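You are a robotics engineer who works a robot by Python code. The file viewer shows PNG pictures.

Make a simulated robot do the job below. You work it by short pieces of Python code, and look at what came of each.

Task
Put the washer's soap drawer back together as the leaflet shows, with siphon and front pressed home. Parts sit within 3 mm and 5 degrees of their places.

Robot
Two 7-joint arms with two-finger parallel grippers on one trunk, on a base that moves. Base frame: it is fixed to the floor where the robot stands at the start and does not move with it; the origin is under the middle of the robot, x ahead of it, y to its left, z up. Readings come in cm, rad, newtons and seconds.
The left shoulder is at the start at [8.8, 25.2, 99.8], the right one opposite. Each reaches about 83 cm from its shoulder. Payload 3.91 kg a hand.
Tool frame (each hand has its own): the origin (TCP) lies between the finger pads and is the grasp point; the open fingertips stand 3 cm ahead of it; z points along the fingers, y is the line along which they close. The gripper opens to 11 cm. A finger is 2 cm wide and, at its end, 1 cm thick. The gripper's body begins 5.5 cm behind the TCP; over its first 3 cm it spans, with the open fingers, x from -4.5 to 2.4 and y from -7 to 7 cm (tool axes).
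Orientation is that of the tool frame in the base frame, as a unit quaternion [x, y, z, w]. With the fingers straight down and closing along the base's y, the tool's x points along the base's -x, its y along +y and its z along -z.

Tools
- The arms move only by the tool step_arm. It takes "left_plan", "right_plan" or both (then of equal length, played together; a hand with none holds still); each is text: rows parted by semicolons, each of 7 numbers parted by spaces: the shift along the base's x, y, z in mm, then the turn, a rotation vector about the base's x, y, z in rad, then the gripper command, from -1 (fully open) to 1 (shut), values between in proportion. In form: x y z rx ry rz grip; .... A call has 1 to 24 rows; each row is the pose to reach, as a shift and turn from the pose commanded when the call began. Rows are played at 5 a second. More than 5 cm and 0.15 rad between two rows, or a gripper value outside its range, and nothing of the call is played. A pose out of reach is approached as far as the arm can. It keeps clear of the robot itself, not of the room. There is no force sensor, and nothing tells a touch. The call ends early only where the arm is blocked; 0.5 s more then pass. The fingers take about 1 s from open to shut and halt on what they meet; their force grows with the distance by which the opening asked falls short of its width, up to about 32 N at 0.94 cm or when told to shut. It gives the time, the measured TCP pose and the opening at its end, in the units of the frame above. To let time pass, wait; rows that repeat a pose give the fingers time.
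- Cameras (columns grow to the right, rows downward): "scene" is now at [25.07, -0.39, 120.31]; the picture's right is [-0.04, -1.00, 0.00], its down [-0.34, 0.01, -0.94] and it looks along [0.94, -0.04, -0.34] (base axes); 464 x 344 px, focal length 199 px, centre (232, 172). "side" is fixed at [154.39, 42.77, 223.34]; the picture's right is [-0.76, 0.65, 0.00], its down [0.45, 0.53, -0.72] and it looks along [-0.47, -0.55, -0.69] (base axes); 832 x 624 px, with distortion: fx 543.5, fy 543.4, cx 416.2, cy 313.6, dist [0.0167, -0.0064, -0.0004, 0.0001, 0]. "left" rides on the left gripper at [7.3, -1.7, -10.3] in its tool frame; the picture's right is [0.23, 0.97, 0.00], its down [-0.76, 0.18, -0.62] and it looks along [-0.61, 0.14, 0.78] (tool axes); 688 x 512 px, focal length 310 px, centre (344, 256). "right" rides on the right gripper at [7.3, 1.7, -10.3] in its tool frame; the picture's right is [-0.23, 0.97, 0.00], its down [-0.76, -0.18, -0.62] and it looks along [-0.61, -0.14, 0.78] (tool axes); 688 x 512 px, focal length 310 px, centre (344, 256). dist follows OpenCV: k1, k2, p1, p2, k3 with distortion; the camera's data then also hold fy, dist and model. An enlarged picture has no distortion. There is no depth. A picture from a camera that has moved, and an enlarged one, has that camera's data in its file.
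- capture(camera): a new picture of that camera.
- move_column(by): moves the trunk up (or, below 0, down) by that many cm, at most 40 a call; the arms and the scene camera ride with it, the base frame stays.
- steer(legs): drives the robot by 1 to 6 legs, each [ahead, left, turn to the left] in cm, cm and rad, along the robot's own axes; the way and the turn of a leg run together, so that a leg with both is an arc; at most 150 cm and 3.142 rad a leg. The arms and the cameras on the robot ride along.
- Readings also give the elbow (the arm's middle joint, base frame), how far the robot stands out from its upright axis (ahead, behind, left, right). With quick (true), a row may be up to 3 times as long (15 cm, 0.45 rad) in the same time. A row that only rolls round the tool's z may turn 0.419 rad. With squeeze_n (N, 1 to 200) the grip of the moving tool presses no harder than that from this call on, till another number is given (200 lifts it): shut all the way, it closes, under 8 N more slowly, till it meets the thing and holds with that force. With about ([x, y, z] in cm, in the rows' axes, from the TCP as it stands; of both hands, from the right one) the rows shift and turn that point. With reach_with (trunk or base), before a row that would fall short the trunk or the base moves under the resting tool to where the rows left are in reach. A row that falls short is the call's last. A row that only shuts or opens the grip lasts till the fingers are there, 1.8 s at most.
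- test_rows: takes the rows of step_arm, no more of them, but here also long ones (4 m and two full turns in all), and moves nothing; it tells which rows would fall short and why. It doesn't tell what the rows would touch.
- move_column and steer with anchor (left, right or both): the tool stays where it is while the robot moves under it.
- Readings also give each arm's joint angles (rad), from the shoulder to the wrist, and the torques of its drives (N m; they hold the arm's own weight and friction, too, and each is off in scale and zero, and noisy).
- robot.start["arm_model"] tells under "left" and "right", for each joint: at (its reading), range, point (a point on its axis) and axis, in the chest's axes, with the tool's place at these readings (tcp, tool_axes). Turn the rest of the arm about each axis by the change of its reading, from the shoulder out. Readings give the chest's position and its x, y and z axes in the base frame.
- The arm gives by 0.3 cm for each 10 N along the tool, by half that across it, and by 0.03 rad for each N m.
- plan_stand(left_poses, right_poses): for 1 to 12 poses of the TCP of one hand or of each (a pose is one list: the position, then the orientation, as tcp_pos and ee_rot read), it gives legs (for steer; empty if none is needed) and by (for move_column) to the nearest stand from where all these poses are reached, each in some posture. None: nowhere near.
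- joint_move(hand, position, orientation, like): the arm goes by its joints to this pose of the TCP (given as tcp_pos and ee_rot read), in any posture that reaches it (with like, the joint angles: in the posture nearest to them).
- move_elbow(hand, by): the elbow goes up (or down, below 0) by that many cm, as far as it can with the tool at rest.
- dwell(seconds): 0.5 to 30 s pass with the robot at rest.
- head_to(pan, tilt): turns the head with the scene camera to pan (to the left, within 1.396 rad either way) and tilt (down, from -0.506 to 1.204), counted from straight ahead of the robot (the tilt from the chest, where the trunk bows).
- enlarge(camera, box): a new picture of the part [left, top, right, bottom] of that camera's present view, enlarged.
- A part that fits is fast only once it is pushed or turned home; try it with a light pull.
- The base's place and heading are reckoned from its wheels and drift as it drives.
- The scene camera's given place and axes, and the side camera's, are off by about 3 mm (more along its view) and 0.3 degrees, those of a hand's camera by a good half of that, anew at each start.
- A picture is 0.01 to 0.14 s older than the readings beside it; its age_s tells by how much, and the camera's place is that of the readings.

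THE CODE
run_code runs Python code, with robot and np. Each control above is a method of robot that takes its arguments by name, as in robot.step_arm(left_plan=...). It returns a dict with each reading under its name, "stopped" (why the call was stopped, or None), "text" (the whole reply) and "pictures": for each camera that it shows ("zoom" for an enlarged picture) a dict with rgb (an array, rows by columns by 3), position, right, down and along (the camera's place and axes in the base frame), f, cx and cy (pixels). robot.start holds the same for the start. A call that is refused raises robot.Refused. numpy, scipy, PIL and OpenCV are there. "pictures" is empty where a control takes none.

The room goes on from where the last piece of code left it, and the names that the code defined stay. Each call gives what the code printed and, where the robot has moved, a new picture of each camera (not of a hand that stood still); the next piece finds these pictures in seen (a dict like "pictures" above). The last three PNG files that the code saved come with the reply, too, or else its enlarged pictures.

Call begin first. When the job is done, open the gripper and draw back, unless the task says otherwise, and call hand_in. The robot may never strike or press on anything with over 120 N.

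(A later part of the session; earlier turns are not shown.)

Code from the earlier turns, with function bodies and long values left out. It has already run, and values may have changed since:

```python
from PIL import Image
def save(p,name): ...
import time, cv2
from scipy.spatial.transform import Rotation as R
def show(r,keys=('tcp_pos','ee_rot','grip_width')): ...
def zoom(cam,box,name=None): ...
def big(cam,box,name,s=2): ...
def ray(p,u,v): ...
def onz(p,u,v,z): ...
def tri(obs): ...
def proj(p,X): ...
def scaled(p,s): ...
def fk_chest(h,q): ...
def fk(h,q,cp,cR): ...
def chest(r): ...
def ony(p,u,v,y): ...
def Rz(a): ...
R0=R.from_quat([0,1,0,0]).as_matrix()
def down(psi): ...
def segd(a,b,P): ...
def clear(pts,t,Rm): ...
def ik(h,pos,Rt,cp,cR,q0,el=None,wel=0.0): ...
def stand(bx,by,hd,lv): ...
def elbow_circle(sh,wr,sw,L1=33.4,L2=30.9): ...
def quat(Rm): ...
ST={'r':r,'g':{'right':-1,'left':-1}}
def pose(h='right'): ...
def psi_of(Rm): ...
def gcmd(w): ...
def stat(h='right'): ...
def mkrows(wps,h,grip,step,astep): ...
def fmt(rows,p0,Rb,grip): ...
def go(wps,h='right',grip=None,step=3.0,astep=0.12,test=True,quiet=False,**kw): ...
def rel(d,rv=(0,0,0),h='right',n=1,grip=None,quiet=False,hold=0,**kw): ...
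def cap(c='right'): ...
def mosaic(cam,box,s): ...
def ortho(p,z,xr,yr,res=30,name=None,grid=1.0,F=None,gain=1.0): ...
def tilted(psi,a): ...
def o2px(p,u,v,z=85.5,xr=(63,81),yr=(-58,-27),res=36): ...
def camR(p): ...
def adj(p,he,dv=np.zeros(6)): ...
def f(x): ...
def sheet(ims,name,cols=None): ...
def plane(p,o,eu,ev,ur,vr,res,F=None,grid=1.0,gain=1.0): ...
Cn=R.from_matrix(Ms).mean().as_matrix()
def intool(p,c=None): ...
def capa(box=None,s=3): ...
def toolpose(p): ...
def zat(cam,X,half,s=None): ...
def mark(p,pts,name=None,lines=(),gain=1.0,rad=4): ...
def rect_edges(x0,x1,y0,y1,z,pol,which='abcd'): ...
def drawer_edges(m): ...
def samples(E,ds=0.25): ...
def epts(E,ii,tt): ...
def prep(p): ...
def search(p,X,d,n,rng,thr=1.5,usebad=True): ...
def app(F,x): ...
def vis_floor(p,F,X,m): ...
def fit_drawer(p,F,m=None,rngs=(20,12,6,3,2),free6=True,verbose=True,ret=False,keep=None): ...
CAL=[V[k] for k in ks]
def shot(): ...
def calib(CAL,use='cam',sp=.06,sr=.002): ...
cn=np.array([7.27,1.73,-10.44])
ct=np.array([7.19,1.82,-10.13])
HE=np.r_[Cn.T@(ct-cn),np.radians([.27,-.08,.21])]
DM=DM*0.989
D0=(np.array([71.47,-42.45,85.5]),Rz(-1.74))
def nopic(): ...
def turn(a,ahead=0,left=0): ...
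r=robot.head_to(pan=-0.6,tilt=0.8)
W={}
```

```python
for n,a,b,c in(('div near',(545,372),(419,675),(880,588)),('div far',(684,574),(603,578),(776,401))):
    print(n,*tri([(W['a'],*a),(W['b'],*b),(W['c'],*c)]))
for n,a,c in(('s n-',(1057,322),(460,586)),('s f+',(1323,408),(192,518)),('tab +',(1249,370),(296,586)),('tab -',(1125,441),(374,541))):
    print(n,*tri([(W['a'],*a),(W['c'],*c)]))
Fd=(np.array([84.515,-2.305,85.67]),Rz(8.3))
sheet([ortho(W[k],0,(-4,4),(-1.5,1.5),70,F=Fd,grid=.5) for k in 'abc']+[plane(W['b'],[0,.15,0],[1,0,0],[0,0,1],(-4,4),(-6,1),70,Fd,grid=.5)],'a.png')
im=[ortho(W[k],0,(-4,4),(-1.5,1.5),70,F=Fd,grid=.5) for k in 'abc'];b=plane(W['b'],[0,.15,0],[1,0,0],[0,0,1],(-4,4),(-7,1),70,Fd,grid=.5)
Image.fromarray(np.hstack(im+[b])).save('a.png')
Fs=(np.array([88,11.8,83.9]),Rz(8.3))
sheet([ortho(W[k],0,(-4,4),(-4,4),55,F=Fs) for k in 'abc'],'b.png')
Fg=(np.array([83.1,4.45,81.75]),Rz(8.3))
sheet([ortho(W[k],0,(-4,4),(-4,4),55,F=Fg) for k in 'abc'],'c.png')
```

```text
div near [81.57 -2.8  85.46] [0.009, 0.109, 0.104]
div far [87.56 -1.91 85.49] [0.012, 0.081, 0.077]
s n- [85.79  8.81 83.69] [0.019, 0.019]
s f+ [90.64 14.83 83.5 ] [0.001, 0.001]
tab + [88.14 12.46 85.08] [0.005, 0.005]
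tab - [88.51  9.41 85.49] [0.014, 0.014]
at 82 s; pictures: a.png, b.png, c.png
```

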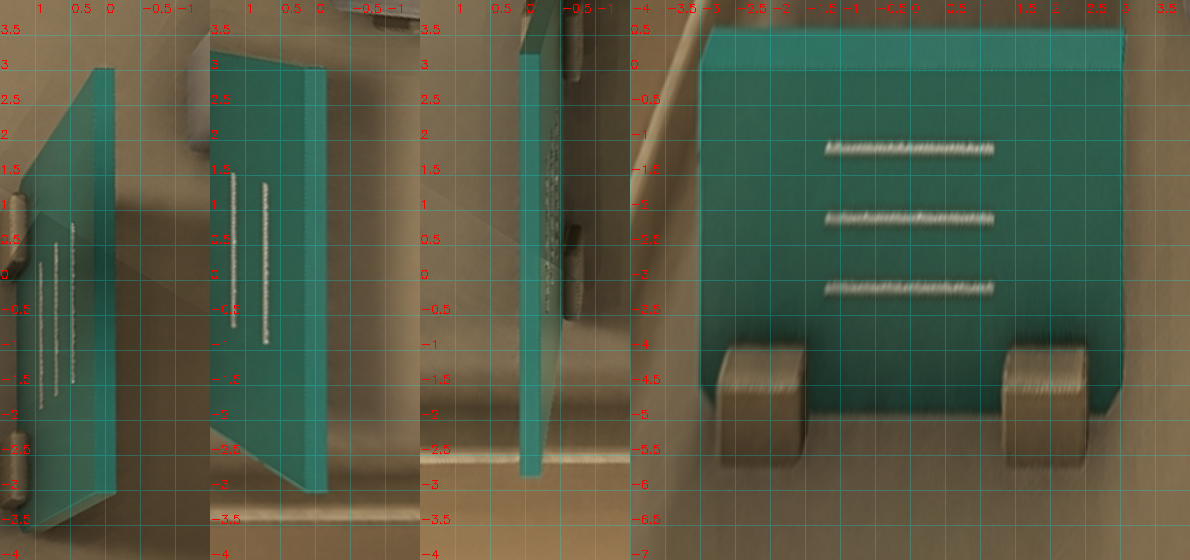

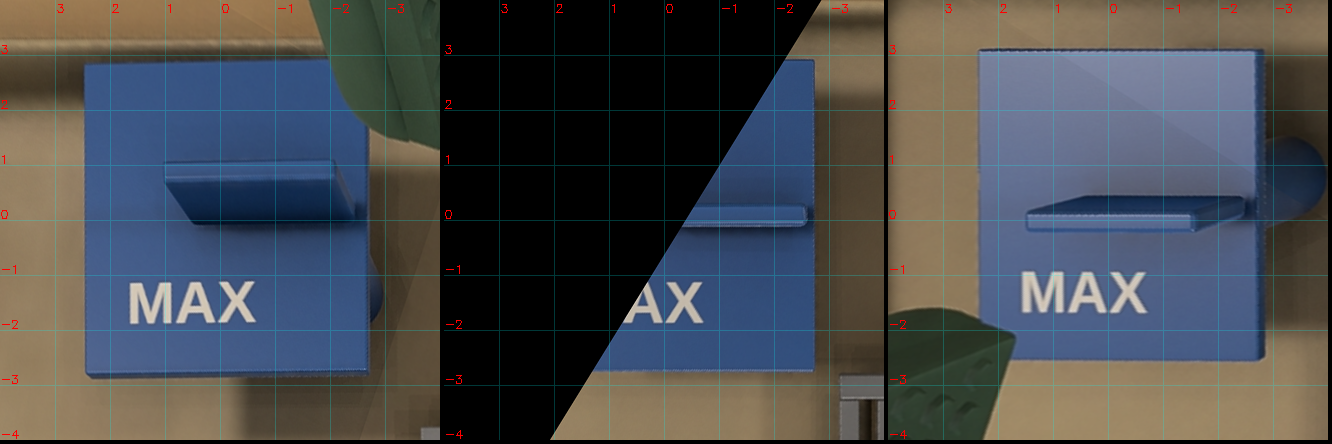

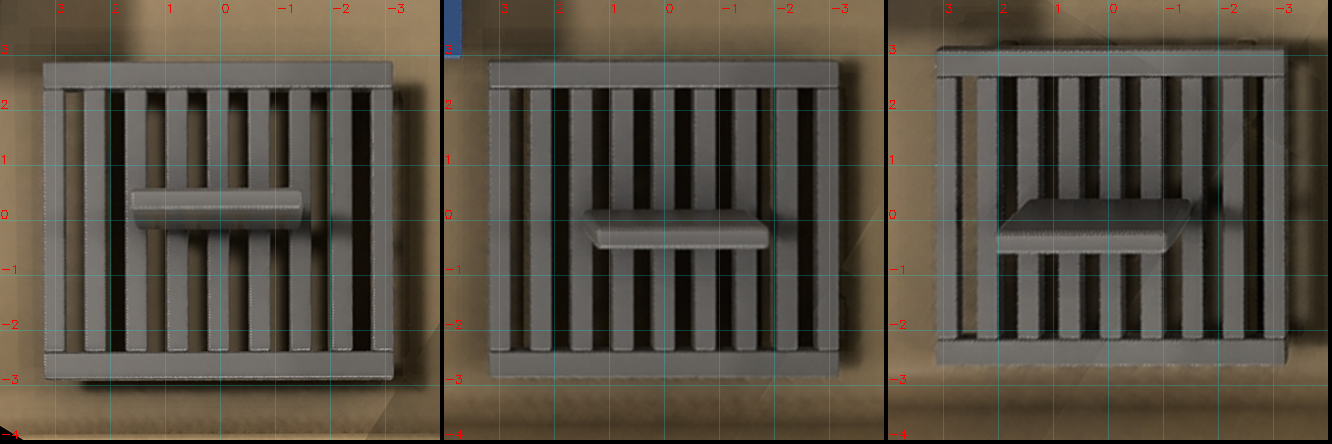

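```python
Fd=(np.array([84.56,-2.35,85.48]),Rz(8.4))
go([([86,-2,99],down(-100)),([85,-2.3,98],down(8.4))],astep=.14,grip=gcmd(3.0))
r=robot.move_elbow(hand='right',by=8);ST['r']=r;stat()
go([([84.56,-2.35,90.5],down(8.4))],step=2)
P=capa([230,70,450,240],3.1);t,Rm=toolpose(P);print('tool by cam',t,psi_of(Rm))
def box_edges(F,x,y,z):
    c=[np.array([a,b,cc])@F[1].T+F[0] for a in x for b in y for cc in z]
    return [(c[i],c[j]) for i in range(8) for j in range(i+1,8) if bin(i^j).count('1')==1]
mark(P,[],'a.png',box_edges(Fd,(-3.02,3.02),(-.15,.15),(-4.95,0)))
ortho(P,0,(-4,4),(-2,2),70,'b.png',F=Fd,grid=.5)
```

```text
TEST: right hand would fall short: row 24 (row 24: joint 3, 7 at its end (1 is at the shoulder); short by 0.1 cm and 1.414 rad; another posture of the arm reaches the last pose; with reach_with the robot looks for a place from which the rows are in reach)
t=83.3 right p=[88.24 -0.16 99.03] psi=169.90 tilt=[-0.12 -0.1 ] w=11.0 q=[ 2.54  0.79 -2.52  1.41 -1.06  1.16  1.25] el=[ 72.06 -24.32 129.01] clr=[12.8 11.8 15.4 16.  24. ] stop=None
   !! right hand out of reach, approached as far as the arm can: row 1
TEST: right hand would fall short: row 16, 17, 18, 19, 20, 21, 22, 23, 24 (row 16: joint 6, 7 at its end (1 is at the shoulder); short by 0.3 cm and 0.087 rad; another posture of the arm reaches the last pose; with reach_with the robot looks for a place from which the rows are in reach)
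tool by cam [88.14  0.   99.  ] 169.87418694400108
at 83 s; pictures: scene, side, a.png, b.png
```

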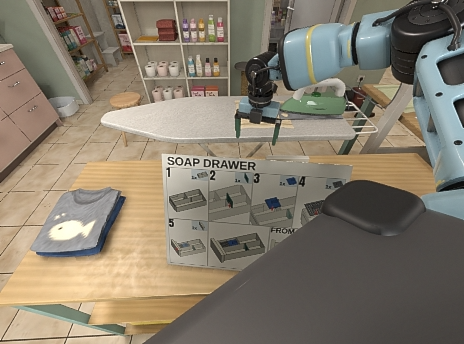

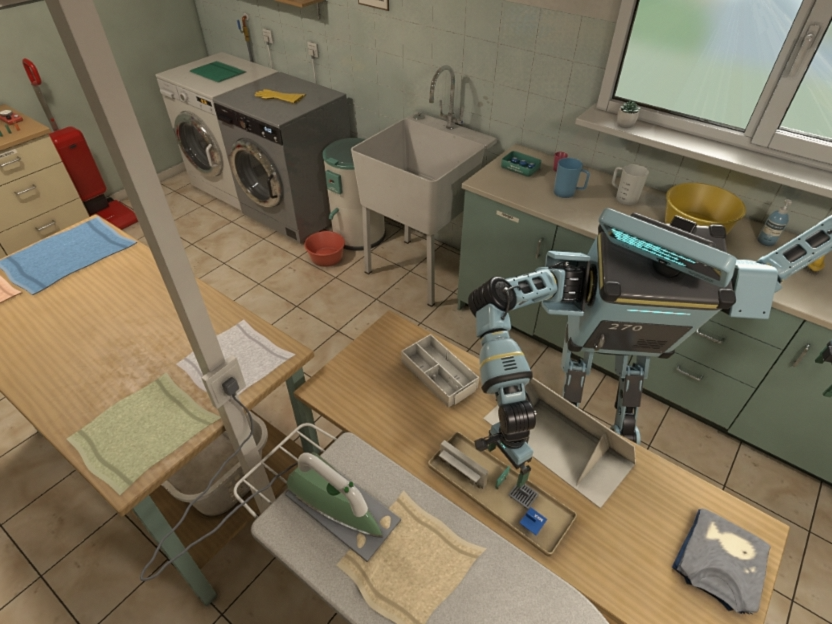

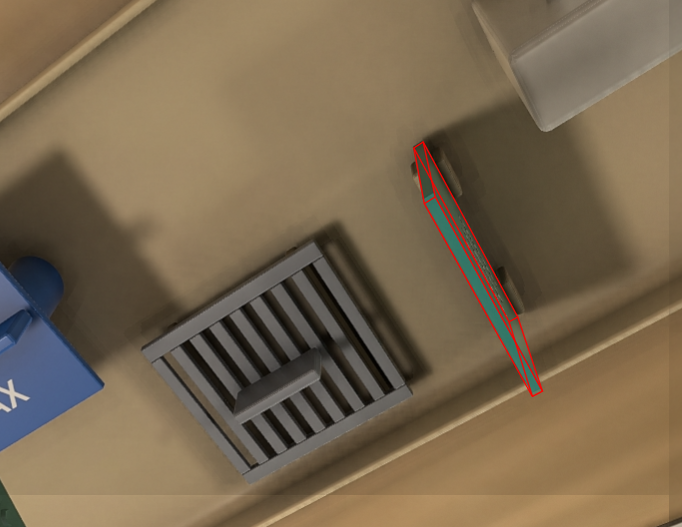

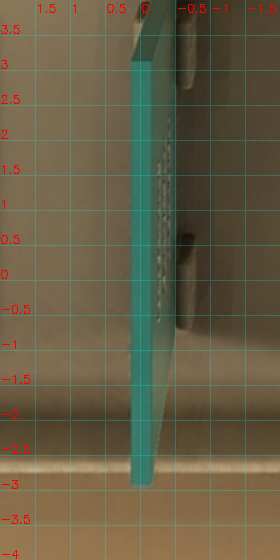

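```python
def must(ok):
    if not ok: raise RuntimeError('move not done')
must(go([([86,-2,99],down(-100))],astep=.14,grip=gcmd(3.0)))
must(go([([85,-2.3,98],down(8.4))],astep=.14))
must(go([([84.56,-2.35,90.5],down(8.4))],step=2))
P=capa([230,70,450,240],3.1);t,Rm=toolpose(P);print('tool by cam',t,psi_of(Rm))
mark(P,[],'a.png',box_edges(Fd,(-3.02,3.02),(-.15,.15),(-4.95,0)))
_=ortho(P,0,(-4,4),(-2,2),70,'b.png',F=Fd,grid=.5)
```

```text
t=86.3 right p=[86.06 -1.77 98.85] psi=-99.98 tilt=[0.1  0.24] w=3.0 q=[ 2.33  1.01 -2.08  1.55 -1.37  1.38 -0.17] el=[ 73.35 -29.34 123.17] clr=[10.   8.2 13.1 10.2 16.6] stop=None
t=89.5 right p=[84.95 -2.51 97.94] psi=8.26 tilt=[ 0.36 -0.2 ] w=3.0 q=[ 2.27  1.05 -2.01  1.62 -1.43  1.38 -2.02] el=[ 73.14 -30.63 122.07] clr=[ 9.8  7.2 11.8 13.6  6.2] stop=None
t=90.8 right p=[84.61 -2.38 90.62] psi=8.83 tilt=[-0.46 -0.04] w=3.0 q=[ 2.13  1.02 -2.06  1.59 -1.49  1.23 -2.  ] el=[ 73.39 -29.17 119.78] clr=[ 7.7  4.1 11.5 15.5  6.9] stop=None
tool by cam [84.46 -2.47 90.77] 8.603140946893774
at 91 s; pictures: scene, right, side, a.png, b.png
```

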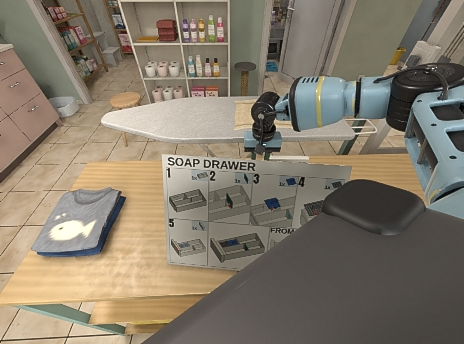

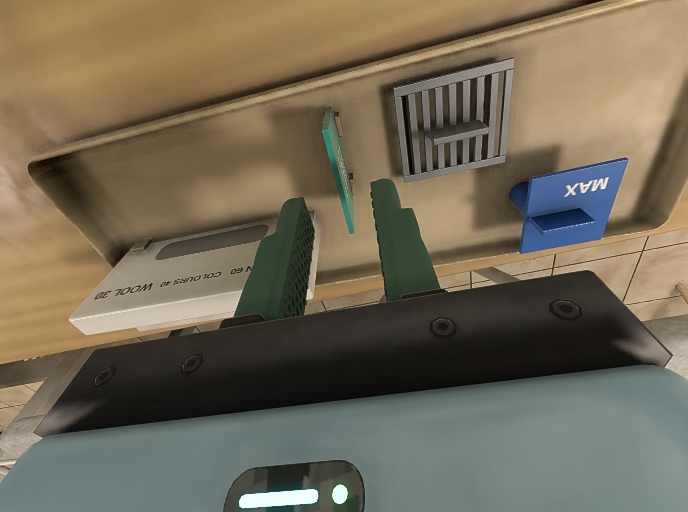

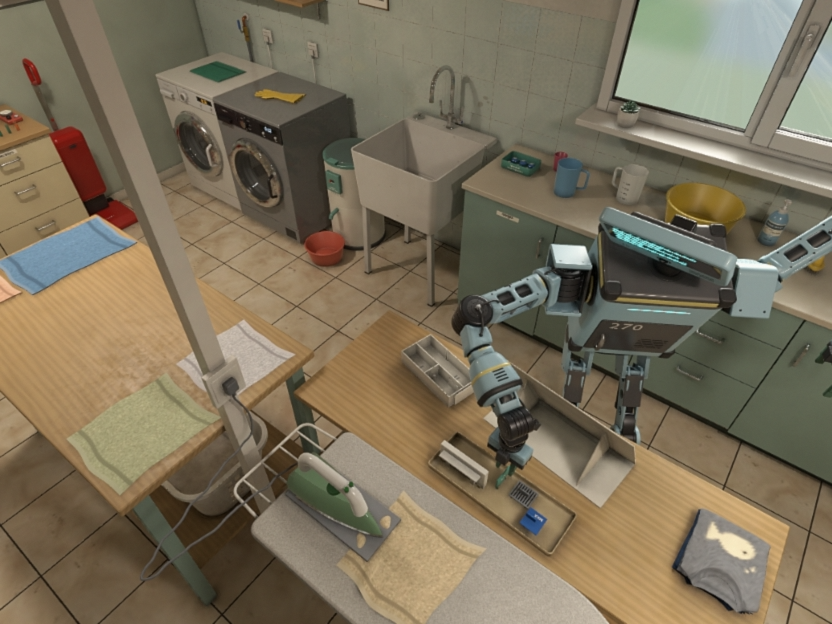

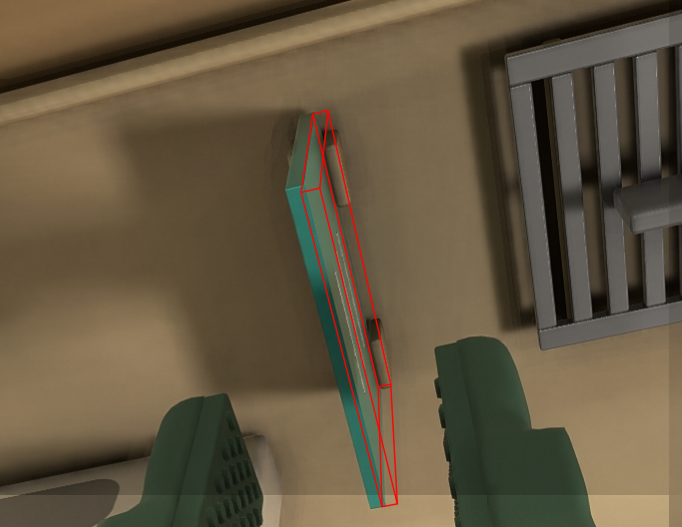

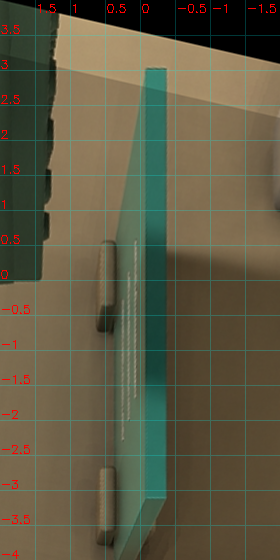

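```python
r=robot.move_elbow(hand='right',by=8);ST['r']=r;stat()
rel([0.01,-0.09,-4.1],rv=np.radians([0.3,0,-0.3]),n=4)
P=capa([230,70,450,240],3.1);t,Rm=toolpose(P);print('tool by cam',t,psi_of(Rm))
q=intool(P)
mark(q,[],'a.png',box_edges((np.zeros(3),np.eye(3)),(-3.02,3.02),(-.15,.15),(1.0,5.95)));
```

```text
t=92.1 right p=[84.56 -2.4  90.58] psi=8.72 tilt=[-0.22 -0.13] w=3.0 q=[ 2.37  0.89 -2.48  1.58 -1.27  1.01 -2.05] el=[ 73.19 -26.12 125.  ] clr=[10.8  6.3 11.6 15.6  7. ] stop=None
   !! right hand out of reach, approached as far as the arm can: row 1
t=93.4 right p=[84.42 -2.31 86.57] psi=8.15 tilt=[0.11 0.01] w=3.0 q=[ 2.24  0.92 -2.36  1.57 -1.38  1.01 -2.01] el=[ 73.79 -26.85 121.52] clr=[ 7.8  4.  11.6 17.5  8.9] stop=None
tool by cam [84.48 -2.36 86.7 ] 8.176821031185131
at 93 s; pictures: scene, right, side, a.png
```

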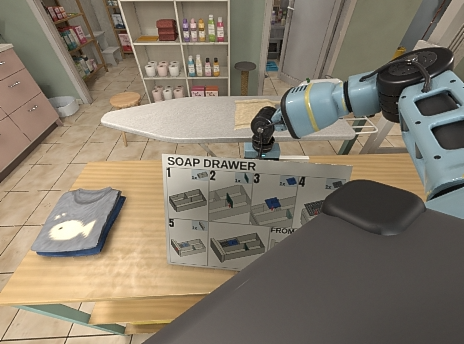

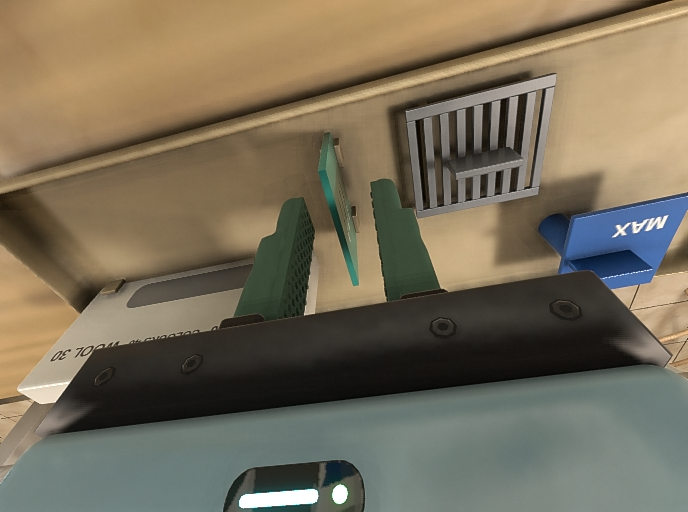

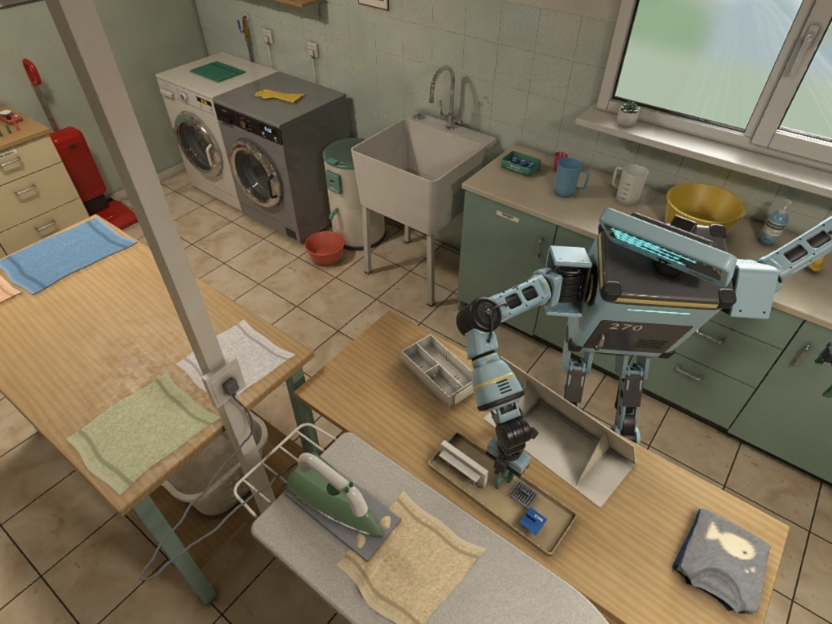

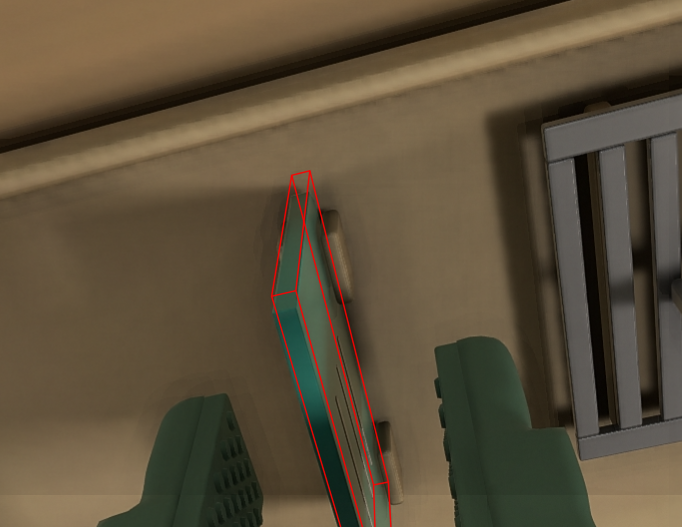

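```python
P0=capa([280,120,400,300],3);q0=intool(P0)
rel([0,0,0],grip=1,hold=5)
P1=capa([280,120,400,300],3);q1=intool(P1)
rel([0,0,3],n=5)
P2=capa([280,120,400,300],3);q2=intool(P2)
sheet([plane(q,[0,.15,0],[1,0,0],[0,0,-1],(-4,4),(-7,0),50,grid=.5,gain=1.5) for q in(q0,q1,q2)],'a.png')
sheet([plane(q,[3,0,0],[0,1,0],[0,0,-1],(-1.5,1.5),(-7,0),70,grid=.5,gain=1.5) for q in(q0,q1,q2)]+[q0['rgb'],q2['rgb']],'b.png')
```

```text
t=95.1 right p=[84.4  -2.29 86.57] psi=8.15 tilt=[ 0.24 -0.1 ] w=0.16 q=[ 2.23  0.92 -2.36  1.57 -1.38  1.   -2.01] el=[ 73.78 -26.6  121.48] clr=[ 7.9  3.7 11.3 17.4  8.8] stop=None
t=96.6 right p=[84.57 -2.32 89.61] psi=8.15 tilt=[ 0.12 -0.11] w=0.16 q=[ 2.22  1.   -2.21  1.6  -1.44  1.15 -2.  ] el=[ 73.4  -28.64 120.45] clr=[ 8.2  4.3 11.4 16.   7.4] stop=None
at 97 s; pictures: scene, right, side, a.png, b.png
```

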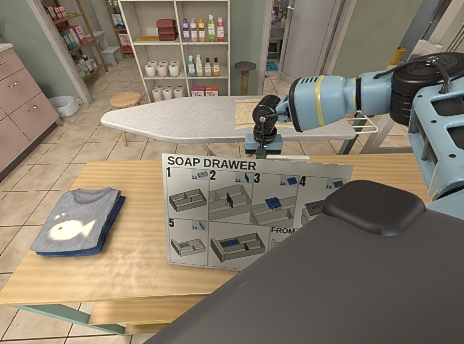

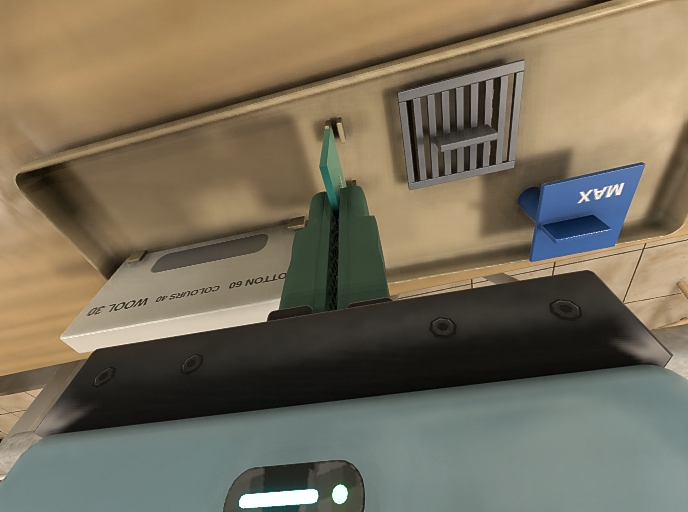

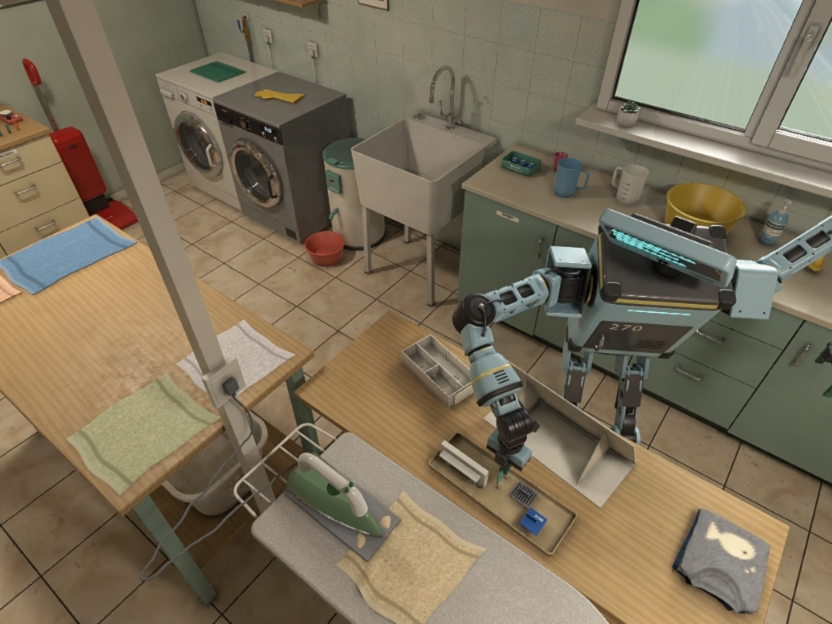

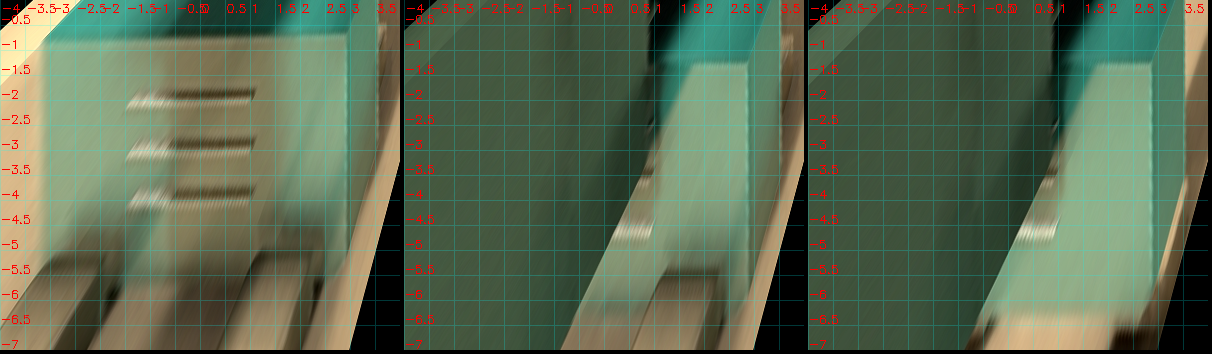

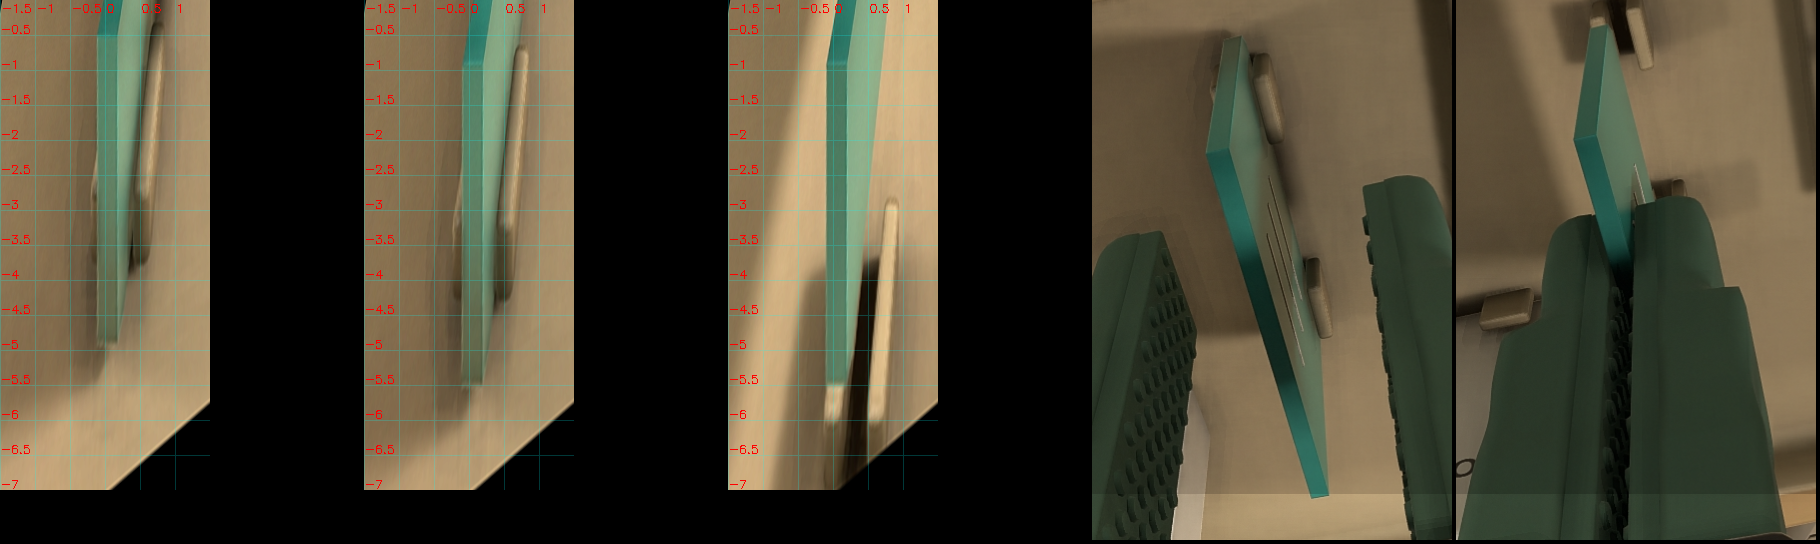

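```python
must(go([([84.5,-2.3,104],down(8.2)),([81,-3,114],down(15))]))
turn(-0.76)
r=robot.head_to(pan=-0.7,tilt=0.8);ST['r']=r
def inD(F,X): return F[0]+F[1]@np.array(X,float)
must(go([(inD(D0,[-3.1,-3,16]),down(-1.74))]))
r=robot.dwell(seconds=1);ST['r']=r
P=capa([120,0,600,290],2);F=fit_drawer(P,D0,rngs=(40,25,12,6,3,2))
def dlines(F): return [(inD(F,a),inD(F,b)) for a,b,n in drawer_edges(DM)]
mark(P,[],'a.png',dlines(F));
```

```text
t=99.0 right p=[ 80.99  -2.99 113.91] psi=15.06 tilt=[0.21 0.14] w=0.16 q=[ 2.54  1.05 -1.91  1.68 -1.27  1.71 -2.06] el=[ 71.35 -32.03 127.89] clr=[14.1 14.5 16.1 15.3 15.1] stop=None
base [19.93, -8.24, 0.001]
t=101.3 right p=[ 68.11 -45.83 113.92] psi=-27.66 tilt=[ 0.06 -0.25] w=0.16 q=[ 2.54  1.05 -1.91  1.68 -1.27  1.71 -2.06] el=[ 41.59 -60.62 127.71] clr=[38.6 30.5 25.  21.7 25.3] stop=None
t=103.9 right p=[ 68.02 -45.54 101.53] psi=-1.72 tilt=[0.   0.23] w=0.16 q=[ 2.32  1.1  -1.97  1.78 -1.42  1.47 -2.47] el=[ 41.78 -61.78 123.06] clr=[38.3 24.7 19.8 16.5 22.6] stop=None
  drawer [ 71.15 -42.72  85.61] [-0.04  0.1  -2.07] n 671 inl 668 med 0.13
at 105 s; pictures: scene, right, left, side, a.png
```

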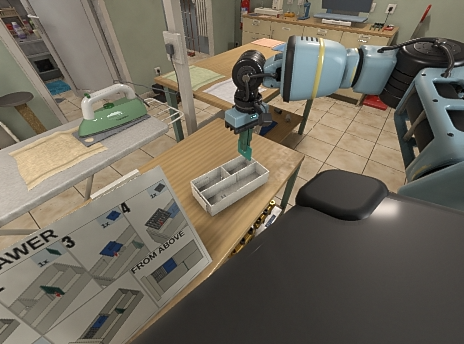

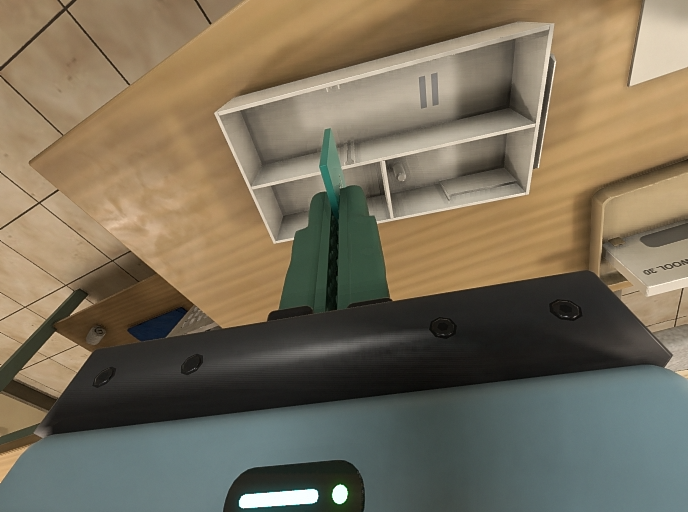

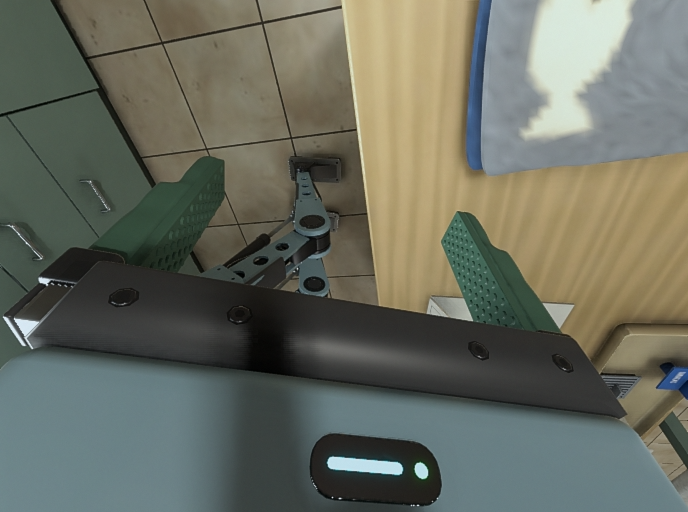

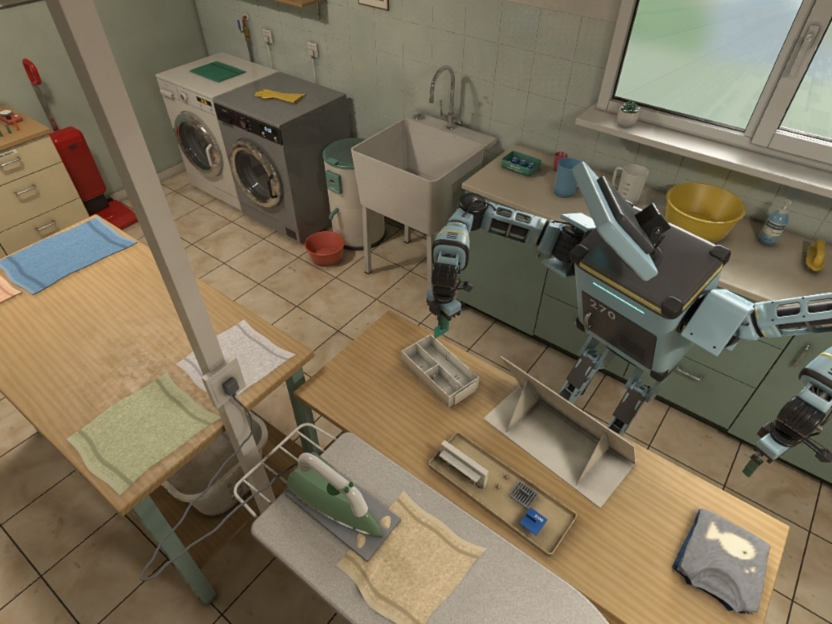

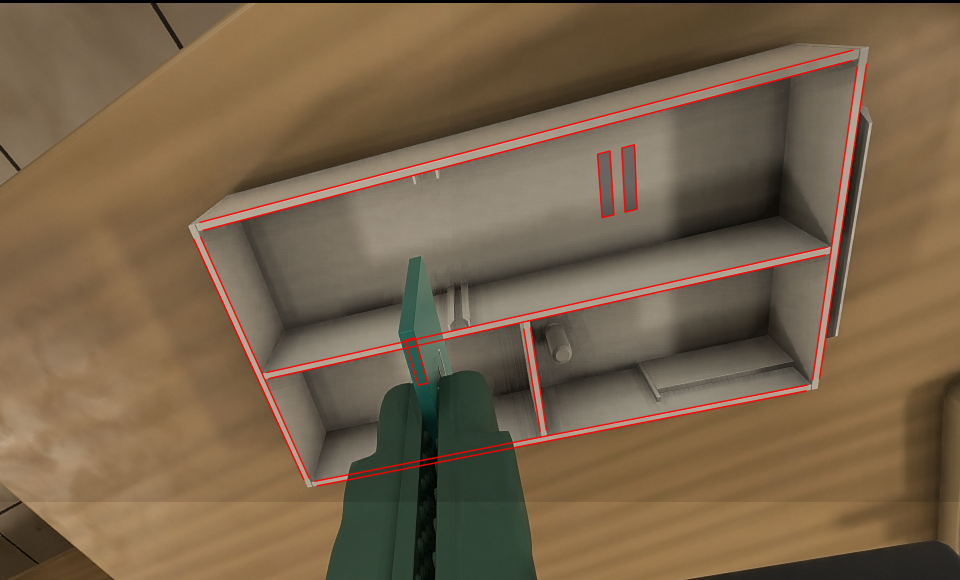

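```python
ST['F']=F
def meas(G,box=(60,0,680,330),s=2,wait=0.6,keep=None):
    """G: the part's pose in the tool frame. Gives the part's pose in the drawer's frame"""
    if wait: ST['r']=robot.dwell(seconds=wait)
    P=capa(list(box),s);F=fit_drawer(P,ST['F'],rngs=(16,10,6,3,2),keep=keep);ST['F']=F;ST['P']=P
    t,Rm=toolpose(P);pp=t+Rm@G[0];Rp=Rm@G[1]
    x=F[1].T@(pp-F[0]);rv=np.degrees(R.from_matrix(F[1].T@Rp).as_rotvec())
    print('  part in drawer',x,'rot',rv,'tool',t)
    return x,rv,pp,t
def correct(G,target,trv=(0,0,0),n=None,rot=True,**kw):
    x,rv,pp,t=meas(G,**kw);F=ST['F']
    dR=F[1]@R.from_rotvec(np.radians(trv)).as_matrix()@R.from_rotvec(-np.radians(rv)).as_matrix()@F[1].T if rot else np.eye(3)
    d=F[1]@(np.array(target)-x)+(dR-np.eye(3))@(t-pp)
    rel(d,R.from_matrix(dR).as_rotvec(),n=n or max(2,int(np.ceil(np.linalg.norm(d)/1.5))))
Gd=(np.array([0.06,0.08,0.68]),R0.T)
correct(Gd,[-3.095,-3,6.5])
correct(Gd,[-3.095,-3,5.6])
meas(Gd)
def look(X,hs=22,hd=40,name='a.png'):
    a=zat('scene',X,hs);b=zat('side',X,hd);a=scaled(a,1.5)
    sheet([a['rgb'],cv2.resize(b['rgb'].astype(np.uint8),(688,516))],name);return a,b
look(inD(ST['F'],[-3.1,-3,1]),24,40)
save(adj(zoom('right',[270,70,430,190]),HE),'b.png')
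```

```text
drawer [ 71.15 -42.72  85.6 ] [-0.04  0.1  -2.07] n 688 inl 686 med 0.14
  part in drawer [-3.13 -2.89 15.24] rot [-0.02  0.24  0.25] tool [ 68.01 -45.57 101.53]
t=107.6 right p=[ 68.37 -45.58  92.74] psi=-1.83 tilt=[0.   0.23] w=0.16 q=[ 2.17  1.08 -2.04  1.76 -1.52  1.28 -2.46] el=[ 43.3  -61.36 120.6 ] clr=[37.7 22.4 19.5 16.6 21.3] stop=None
  drawer [ 71.28 -42.73  85.55] [ 0.1  -0.06 -2.01] n 671 inl 638 med 0.17
  part in drawer [-2.87 -2.95  6.53] rot [0.01 0.25 0.26] tool [ 68.36 -45.67  92.75]
t=109.1 right p=[ 67.99 -45.63  91.77] psi=-2.18 tilt=[-0.01 -0.46] w=0.16 q=[ 2.16  1.09 -2.05  1.77 -1.54  1.25 -2.44] el=[ 43.21 -61.31 120.13] clr=[37.7 22.3 19.4 16.5 21.1] stop=None
  drawer [ 71.14 -42.85  85.53] [ 0.07  0.02 -2.06] n 660 inl 627 med 0.16
  part in drawer [-3.18 -2.96  5.61] rot [ 0.1  -0.44 -0.25] tool [ 67.91 -45.78  91.82]
at 110 s; pictures: scene, right, side, a.png, b.png
```

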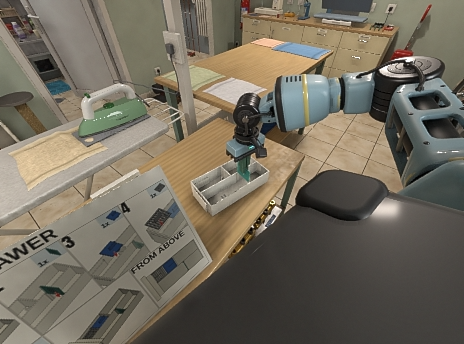

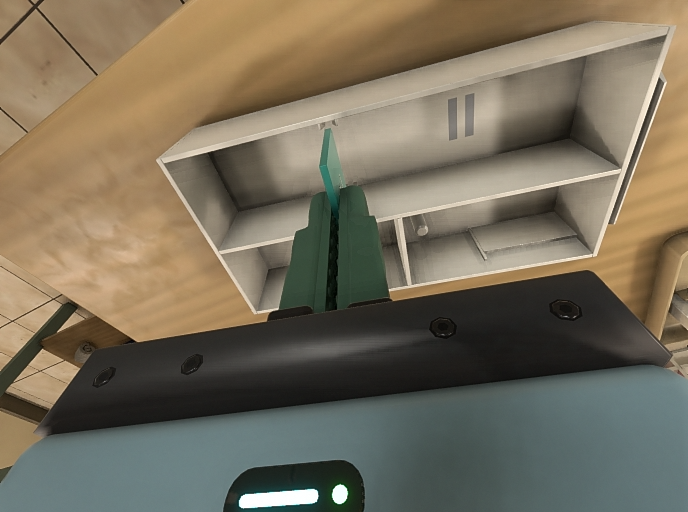

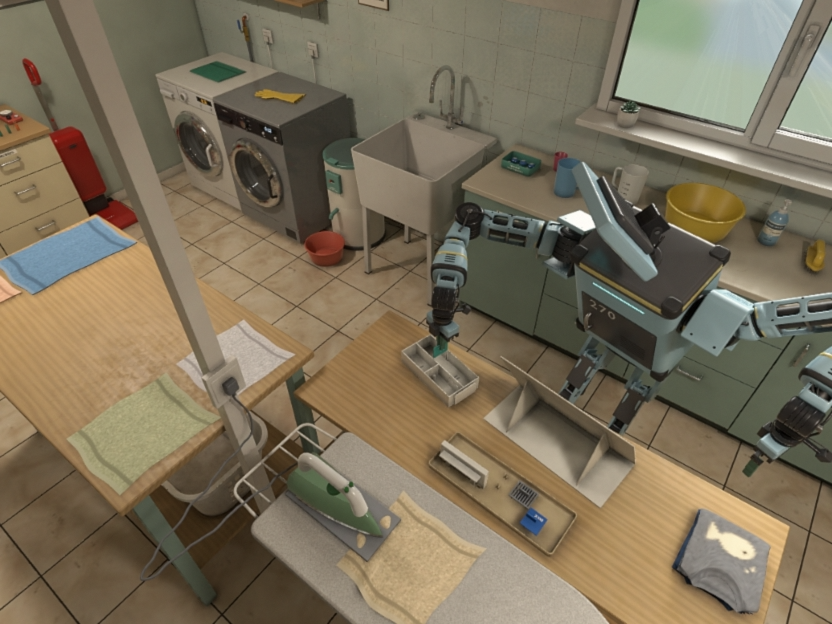

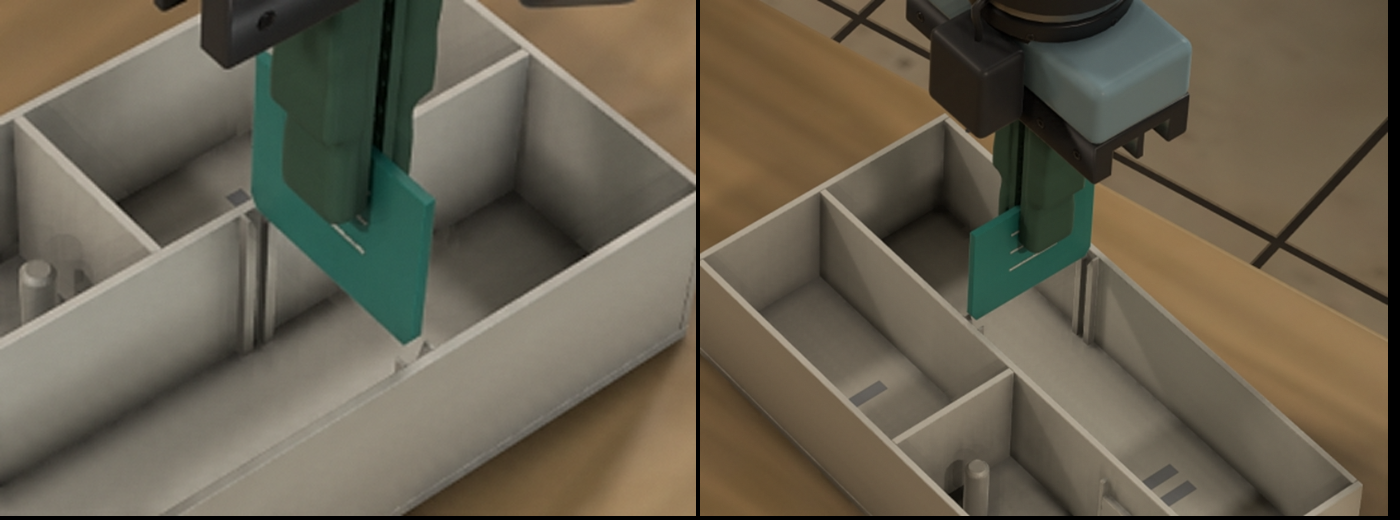

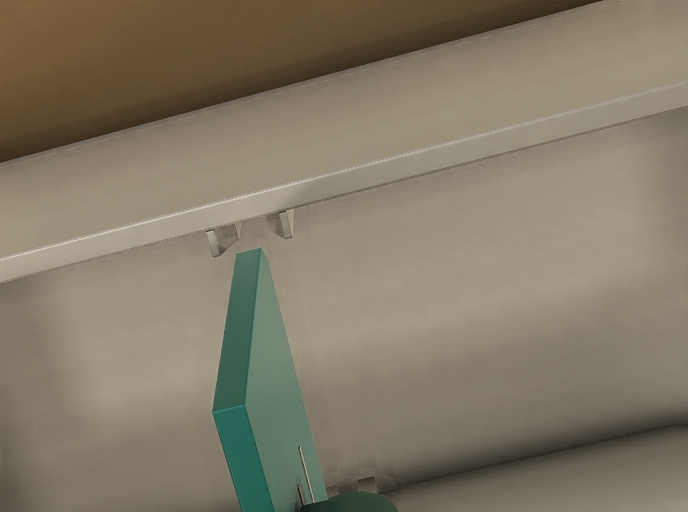

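```python
def dmove(d,rv=(0,0,0),n=3,**kw):
    F=ST['F'];return rel(F[1]@np.array(d,float),F[1]@np.radians(rv),n=n,**kw)
dmove([0.03,-0.02,-0.6],(0,0.15,0.1));meas(Gd)
dmove([0,0,-0.8]);meas(Gd)
look(inD(ST['F'],[-3.1,-3,0]),24,40)
P3=capa([280,120,400,300],3)
sheet([plane(intool(p),[3,0,0],[0,1,0],[0,0,-1],(-1.5,1.5),(-7,0),70,grid=.5,gain=1.2) for p in(P2,P3)]+[zoom('right',[270,70,430,190])['rgb']],'b.png')
```

```text
t=110.7 right p=[ 67.96 -45.61  91.02] psi=-2.29 tilt=[-0.01 -0.46] w=0.16 q=[ 2.14  1.08 -2.05  1.77 -1.55  1.24 -2.44] el=[ 43.02 -61.24 119.91] clr=[37.6 22.2 19.5 16.6 21.1] stop=None
  drawer [ 71.3  -42.86  85.72] [ 0.02 -0.07 -2.01] n 637 inl 603 med 0.16
  part in drawer [-3.25 -2.93  4.92] rot [ 0.11 -0.45 -0.36] tool [ 68.   -45.77  91.31]
t=112.1 right p=[ 67.93 -45.63  90.33] psi=-2.29 tilt=[-0.01 -0.46] w=0.16 q=[ 2.13  1.08 -2.05  1.76 -1.56  1.22 -2.44] el=[ 43.47 -60.89 119.63] clr=[37.6 22.1 19.5 16.7 21. ] stop=None
  drawer [ 71.32 -42.75  85.57] [-0.08  0.05 -1.95] n 507 inl 472 med 0.19
  part in drawer [-3.3  -2.97  4.15] rot [ 0.1  -0.5  -0.38] tool [ 67.98 -45.67  90.41]
at 113 s; pictures: scene, right, side, a.png
```

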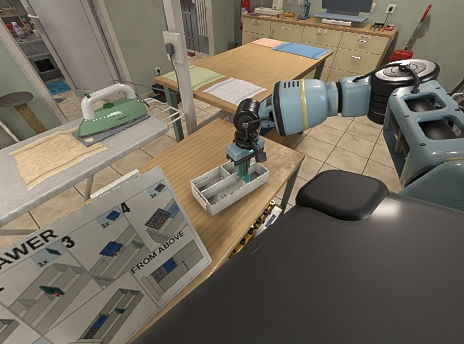

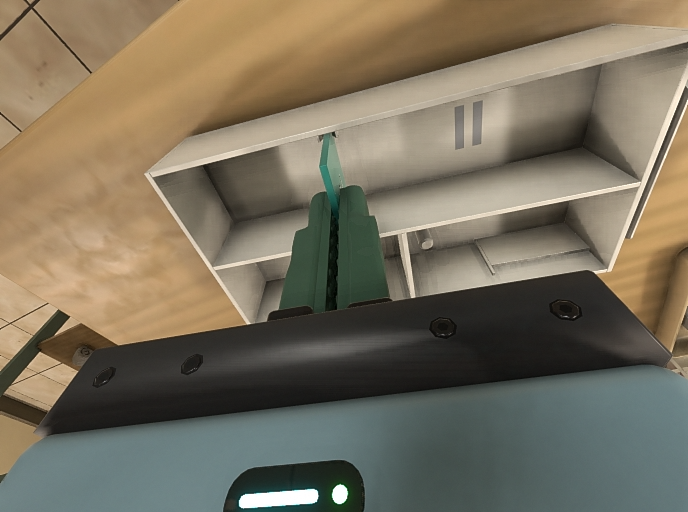

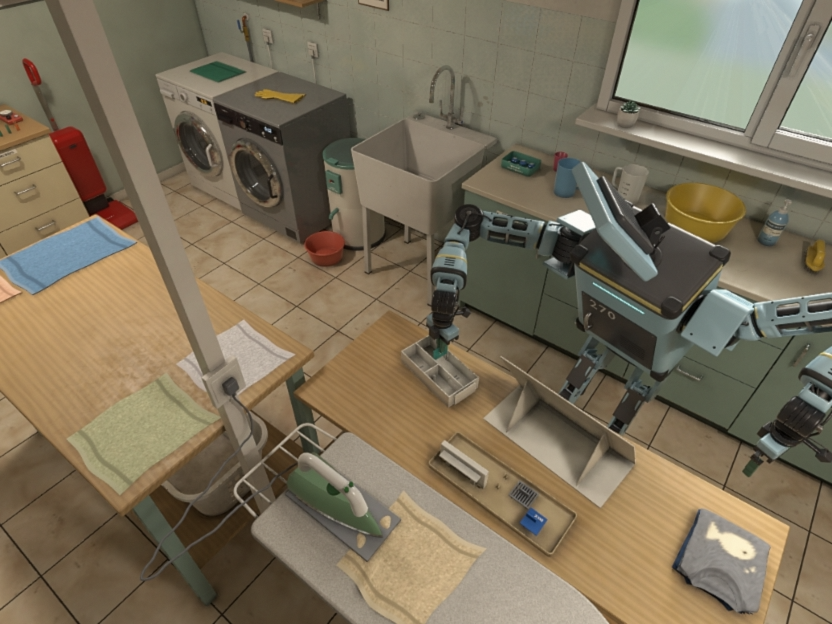

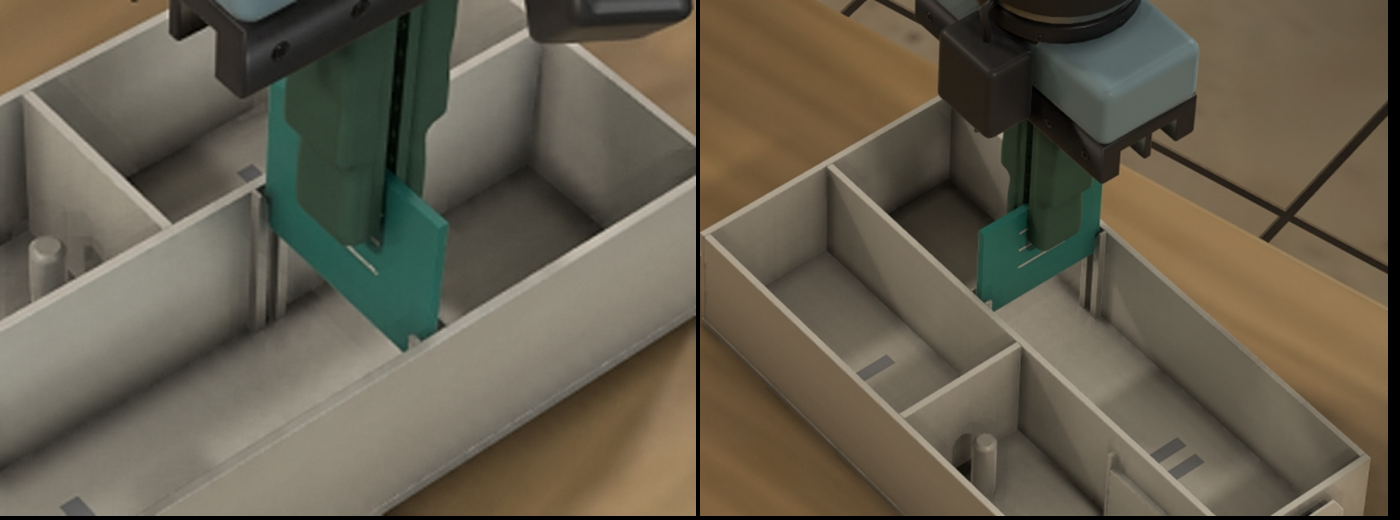

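```python
dmove([0.1,-0.01,-1.3],(0,0.1,0.1));x,*_=meas(Gd)
if abs(x[2]-2.85)<0.3:
    dmove([np.clip(-3.14-x[0],-.08,.08),np.clip(-3-x[1],-.08,.08),-1.3]);x,*_=meas(Gd)
    if abs(x[2]-1.55)<0.35:
        dmove([np.clip(-3.14-x[0],-.08,.08),np.clip(-3-x[1],-.08,.08),0.15-x[2]]);x,*_=meas(Gd)
P3=capa([280,120,400,300],3)
sheet([plane(intool(p),[3,0,0],[0,1,0],[0,0,-1],(-1.5,1.5),(-7,0),70,grid=.5,gain=1.2) for p in(P2,P3)]+[zoom('right',[270,100,430,220])['rgb']],'b.png')
look(inD(ST['F'],[-3.1,-3,-1]),24,40);
```

```text
t=113.7 right p=[ 68.13 -45.74  88.94] psi=-2.18 tilt=[-0.01 -0.46] w=0.16 q=[ 2.1   1.07 -2.05  1.75 -1.57  1.19 -2.44] el=[ 43.22 -61.07 119.05] clr=[37.4 21.9 19.6 16.8 20.9] stop=None
  drawer [ 71.43 -42.77  85.52] [-0.08  0.17 -1.88] n 444 inl 407 med 0.2
  part in drawer [-3.29 -2.96  2.82] rot [ 0.11 -0.49 -0.51] tool [ 68.11 -45.7   89.04]
t=115.2 right p=[ 68.09 -45.77  87.86] psi=-2.29 tilt=[-0.01 -0.46] w=0.16 q=[ 2.07  1.06 -2.06  1.73 -1.58  1.17 -2.44] el=[ 43.47 -61.07 118.73] clr=[37.2 21.8 19.7 17.  20.8] stop=None
  drawer [ 71.46 -42.91  85.56] [-0.01  0.14 -1.68] n 391 inl 363 med 0.18
  part in drawer [-3.29 -2.93  1.65] rot [ 0.07 -0.48 -0.6 ] tool [ 68.14 -45.83  87.9 ]
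t=116.8 right p=[ 68.25 -45.7   86.55] psi=-2.41 tilt=[ 0.11 -0.35] w=0.16 q=[ 2.06  1.04 -2.09  1.71 -1.58  1.13 -2.44] el=[ 44.32 -60.31 118.64] clr=[36.9 21.2 19.5 17.  20.5] stop=None
  drawer [ 71.56 -42.78  85.48] [-0.01  0.08 -1.78] n 331 inl 302 med 0.17
  part in drawer [-3.23 -2.95  0.38] rot [ 0.1  -0.28 -0.57] tool [ 68.3  -45.71  86.54]
at 117 s; pictures: scene, right, side, a.png
```

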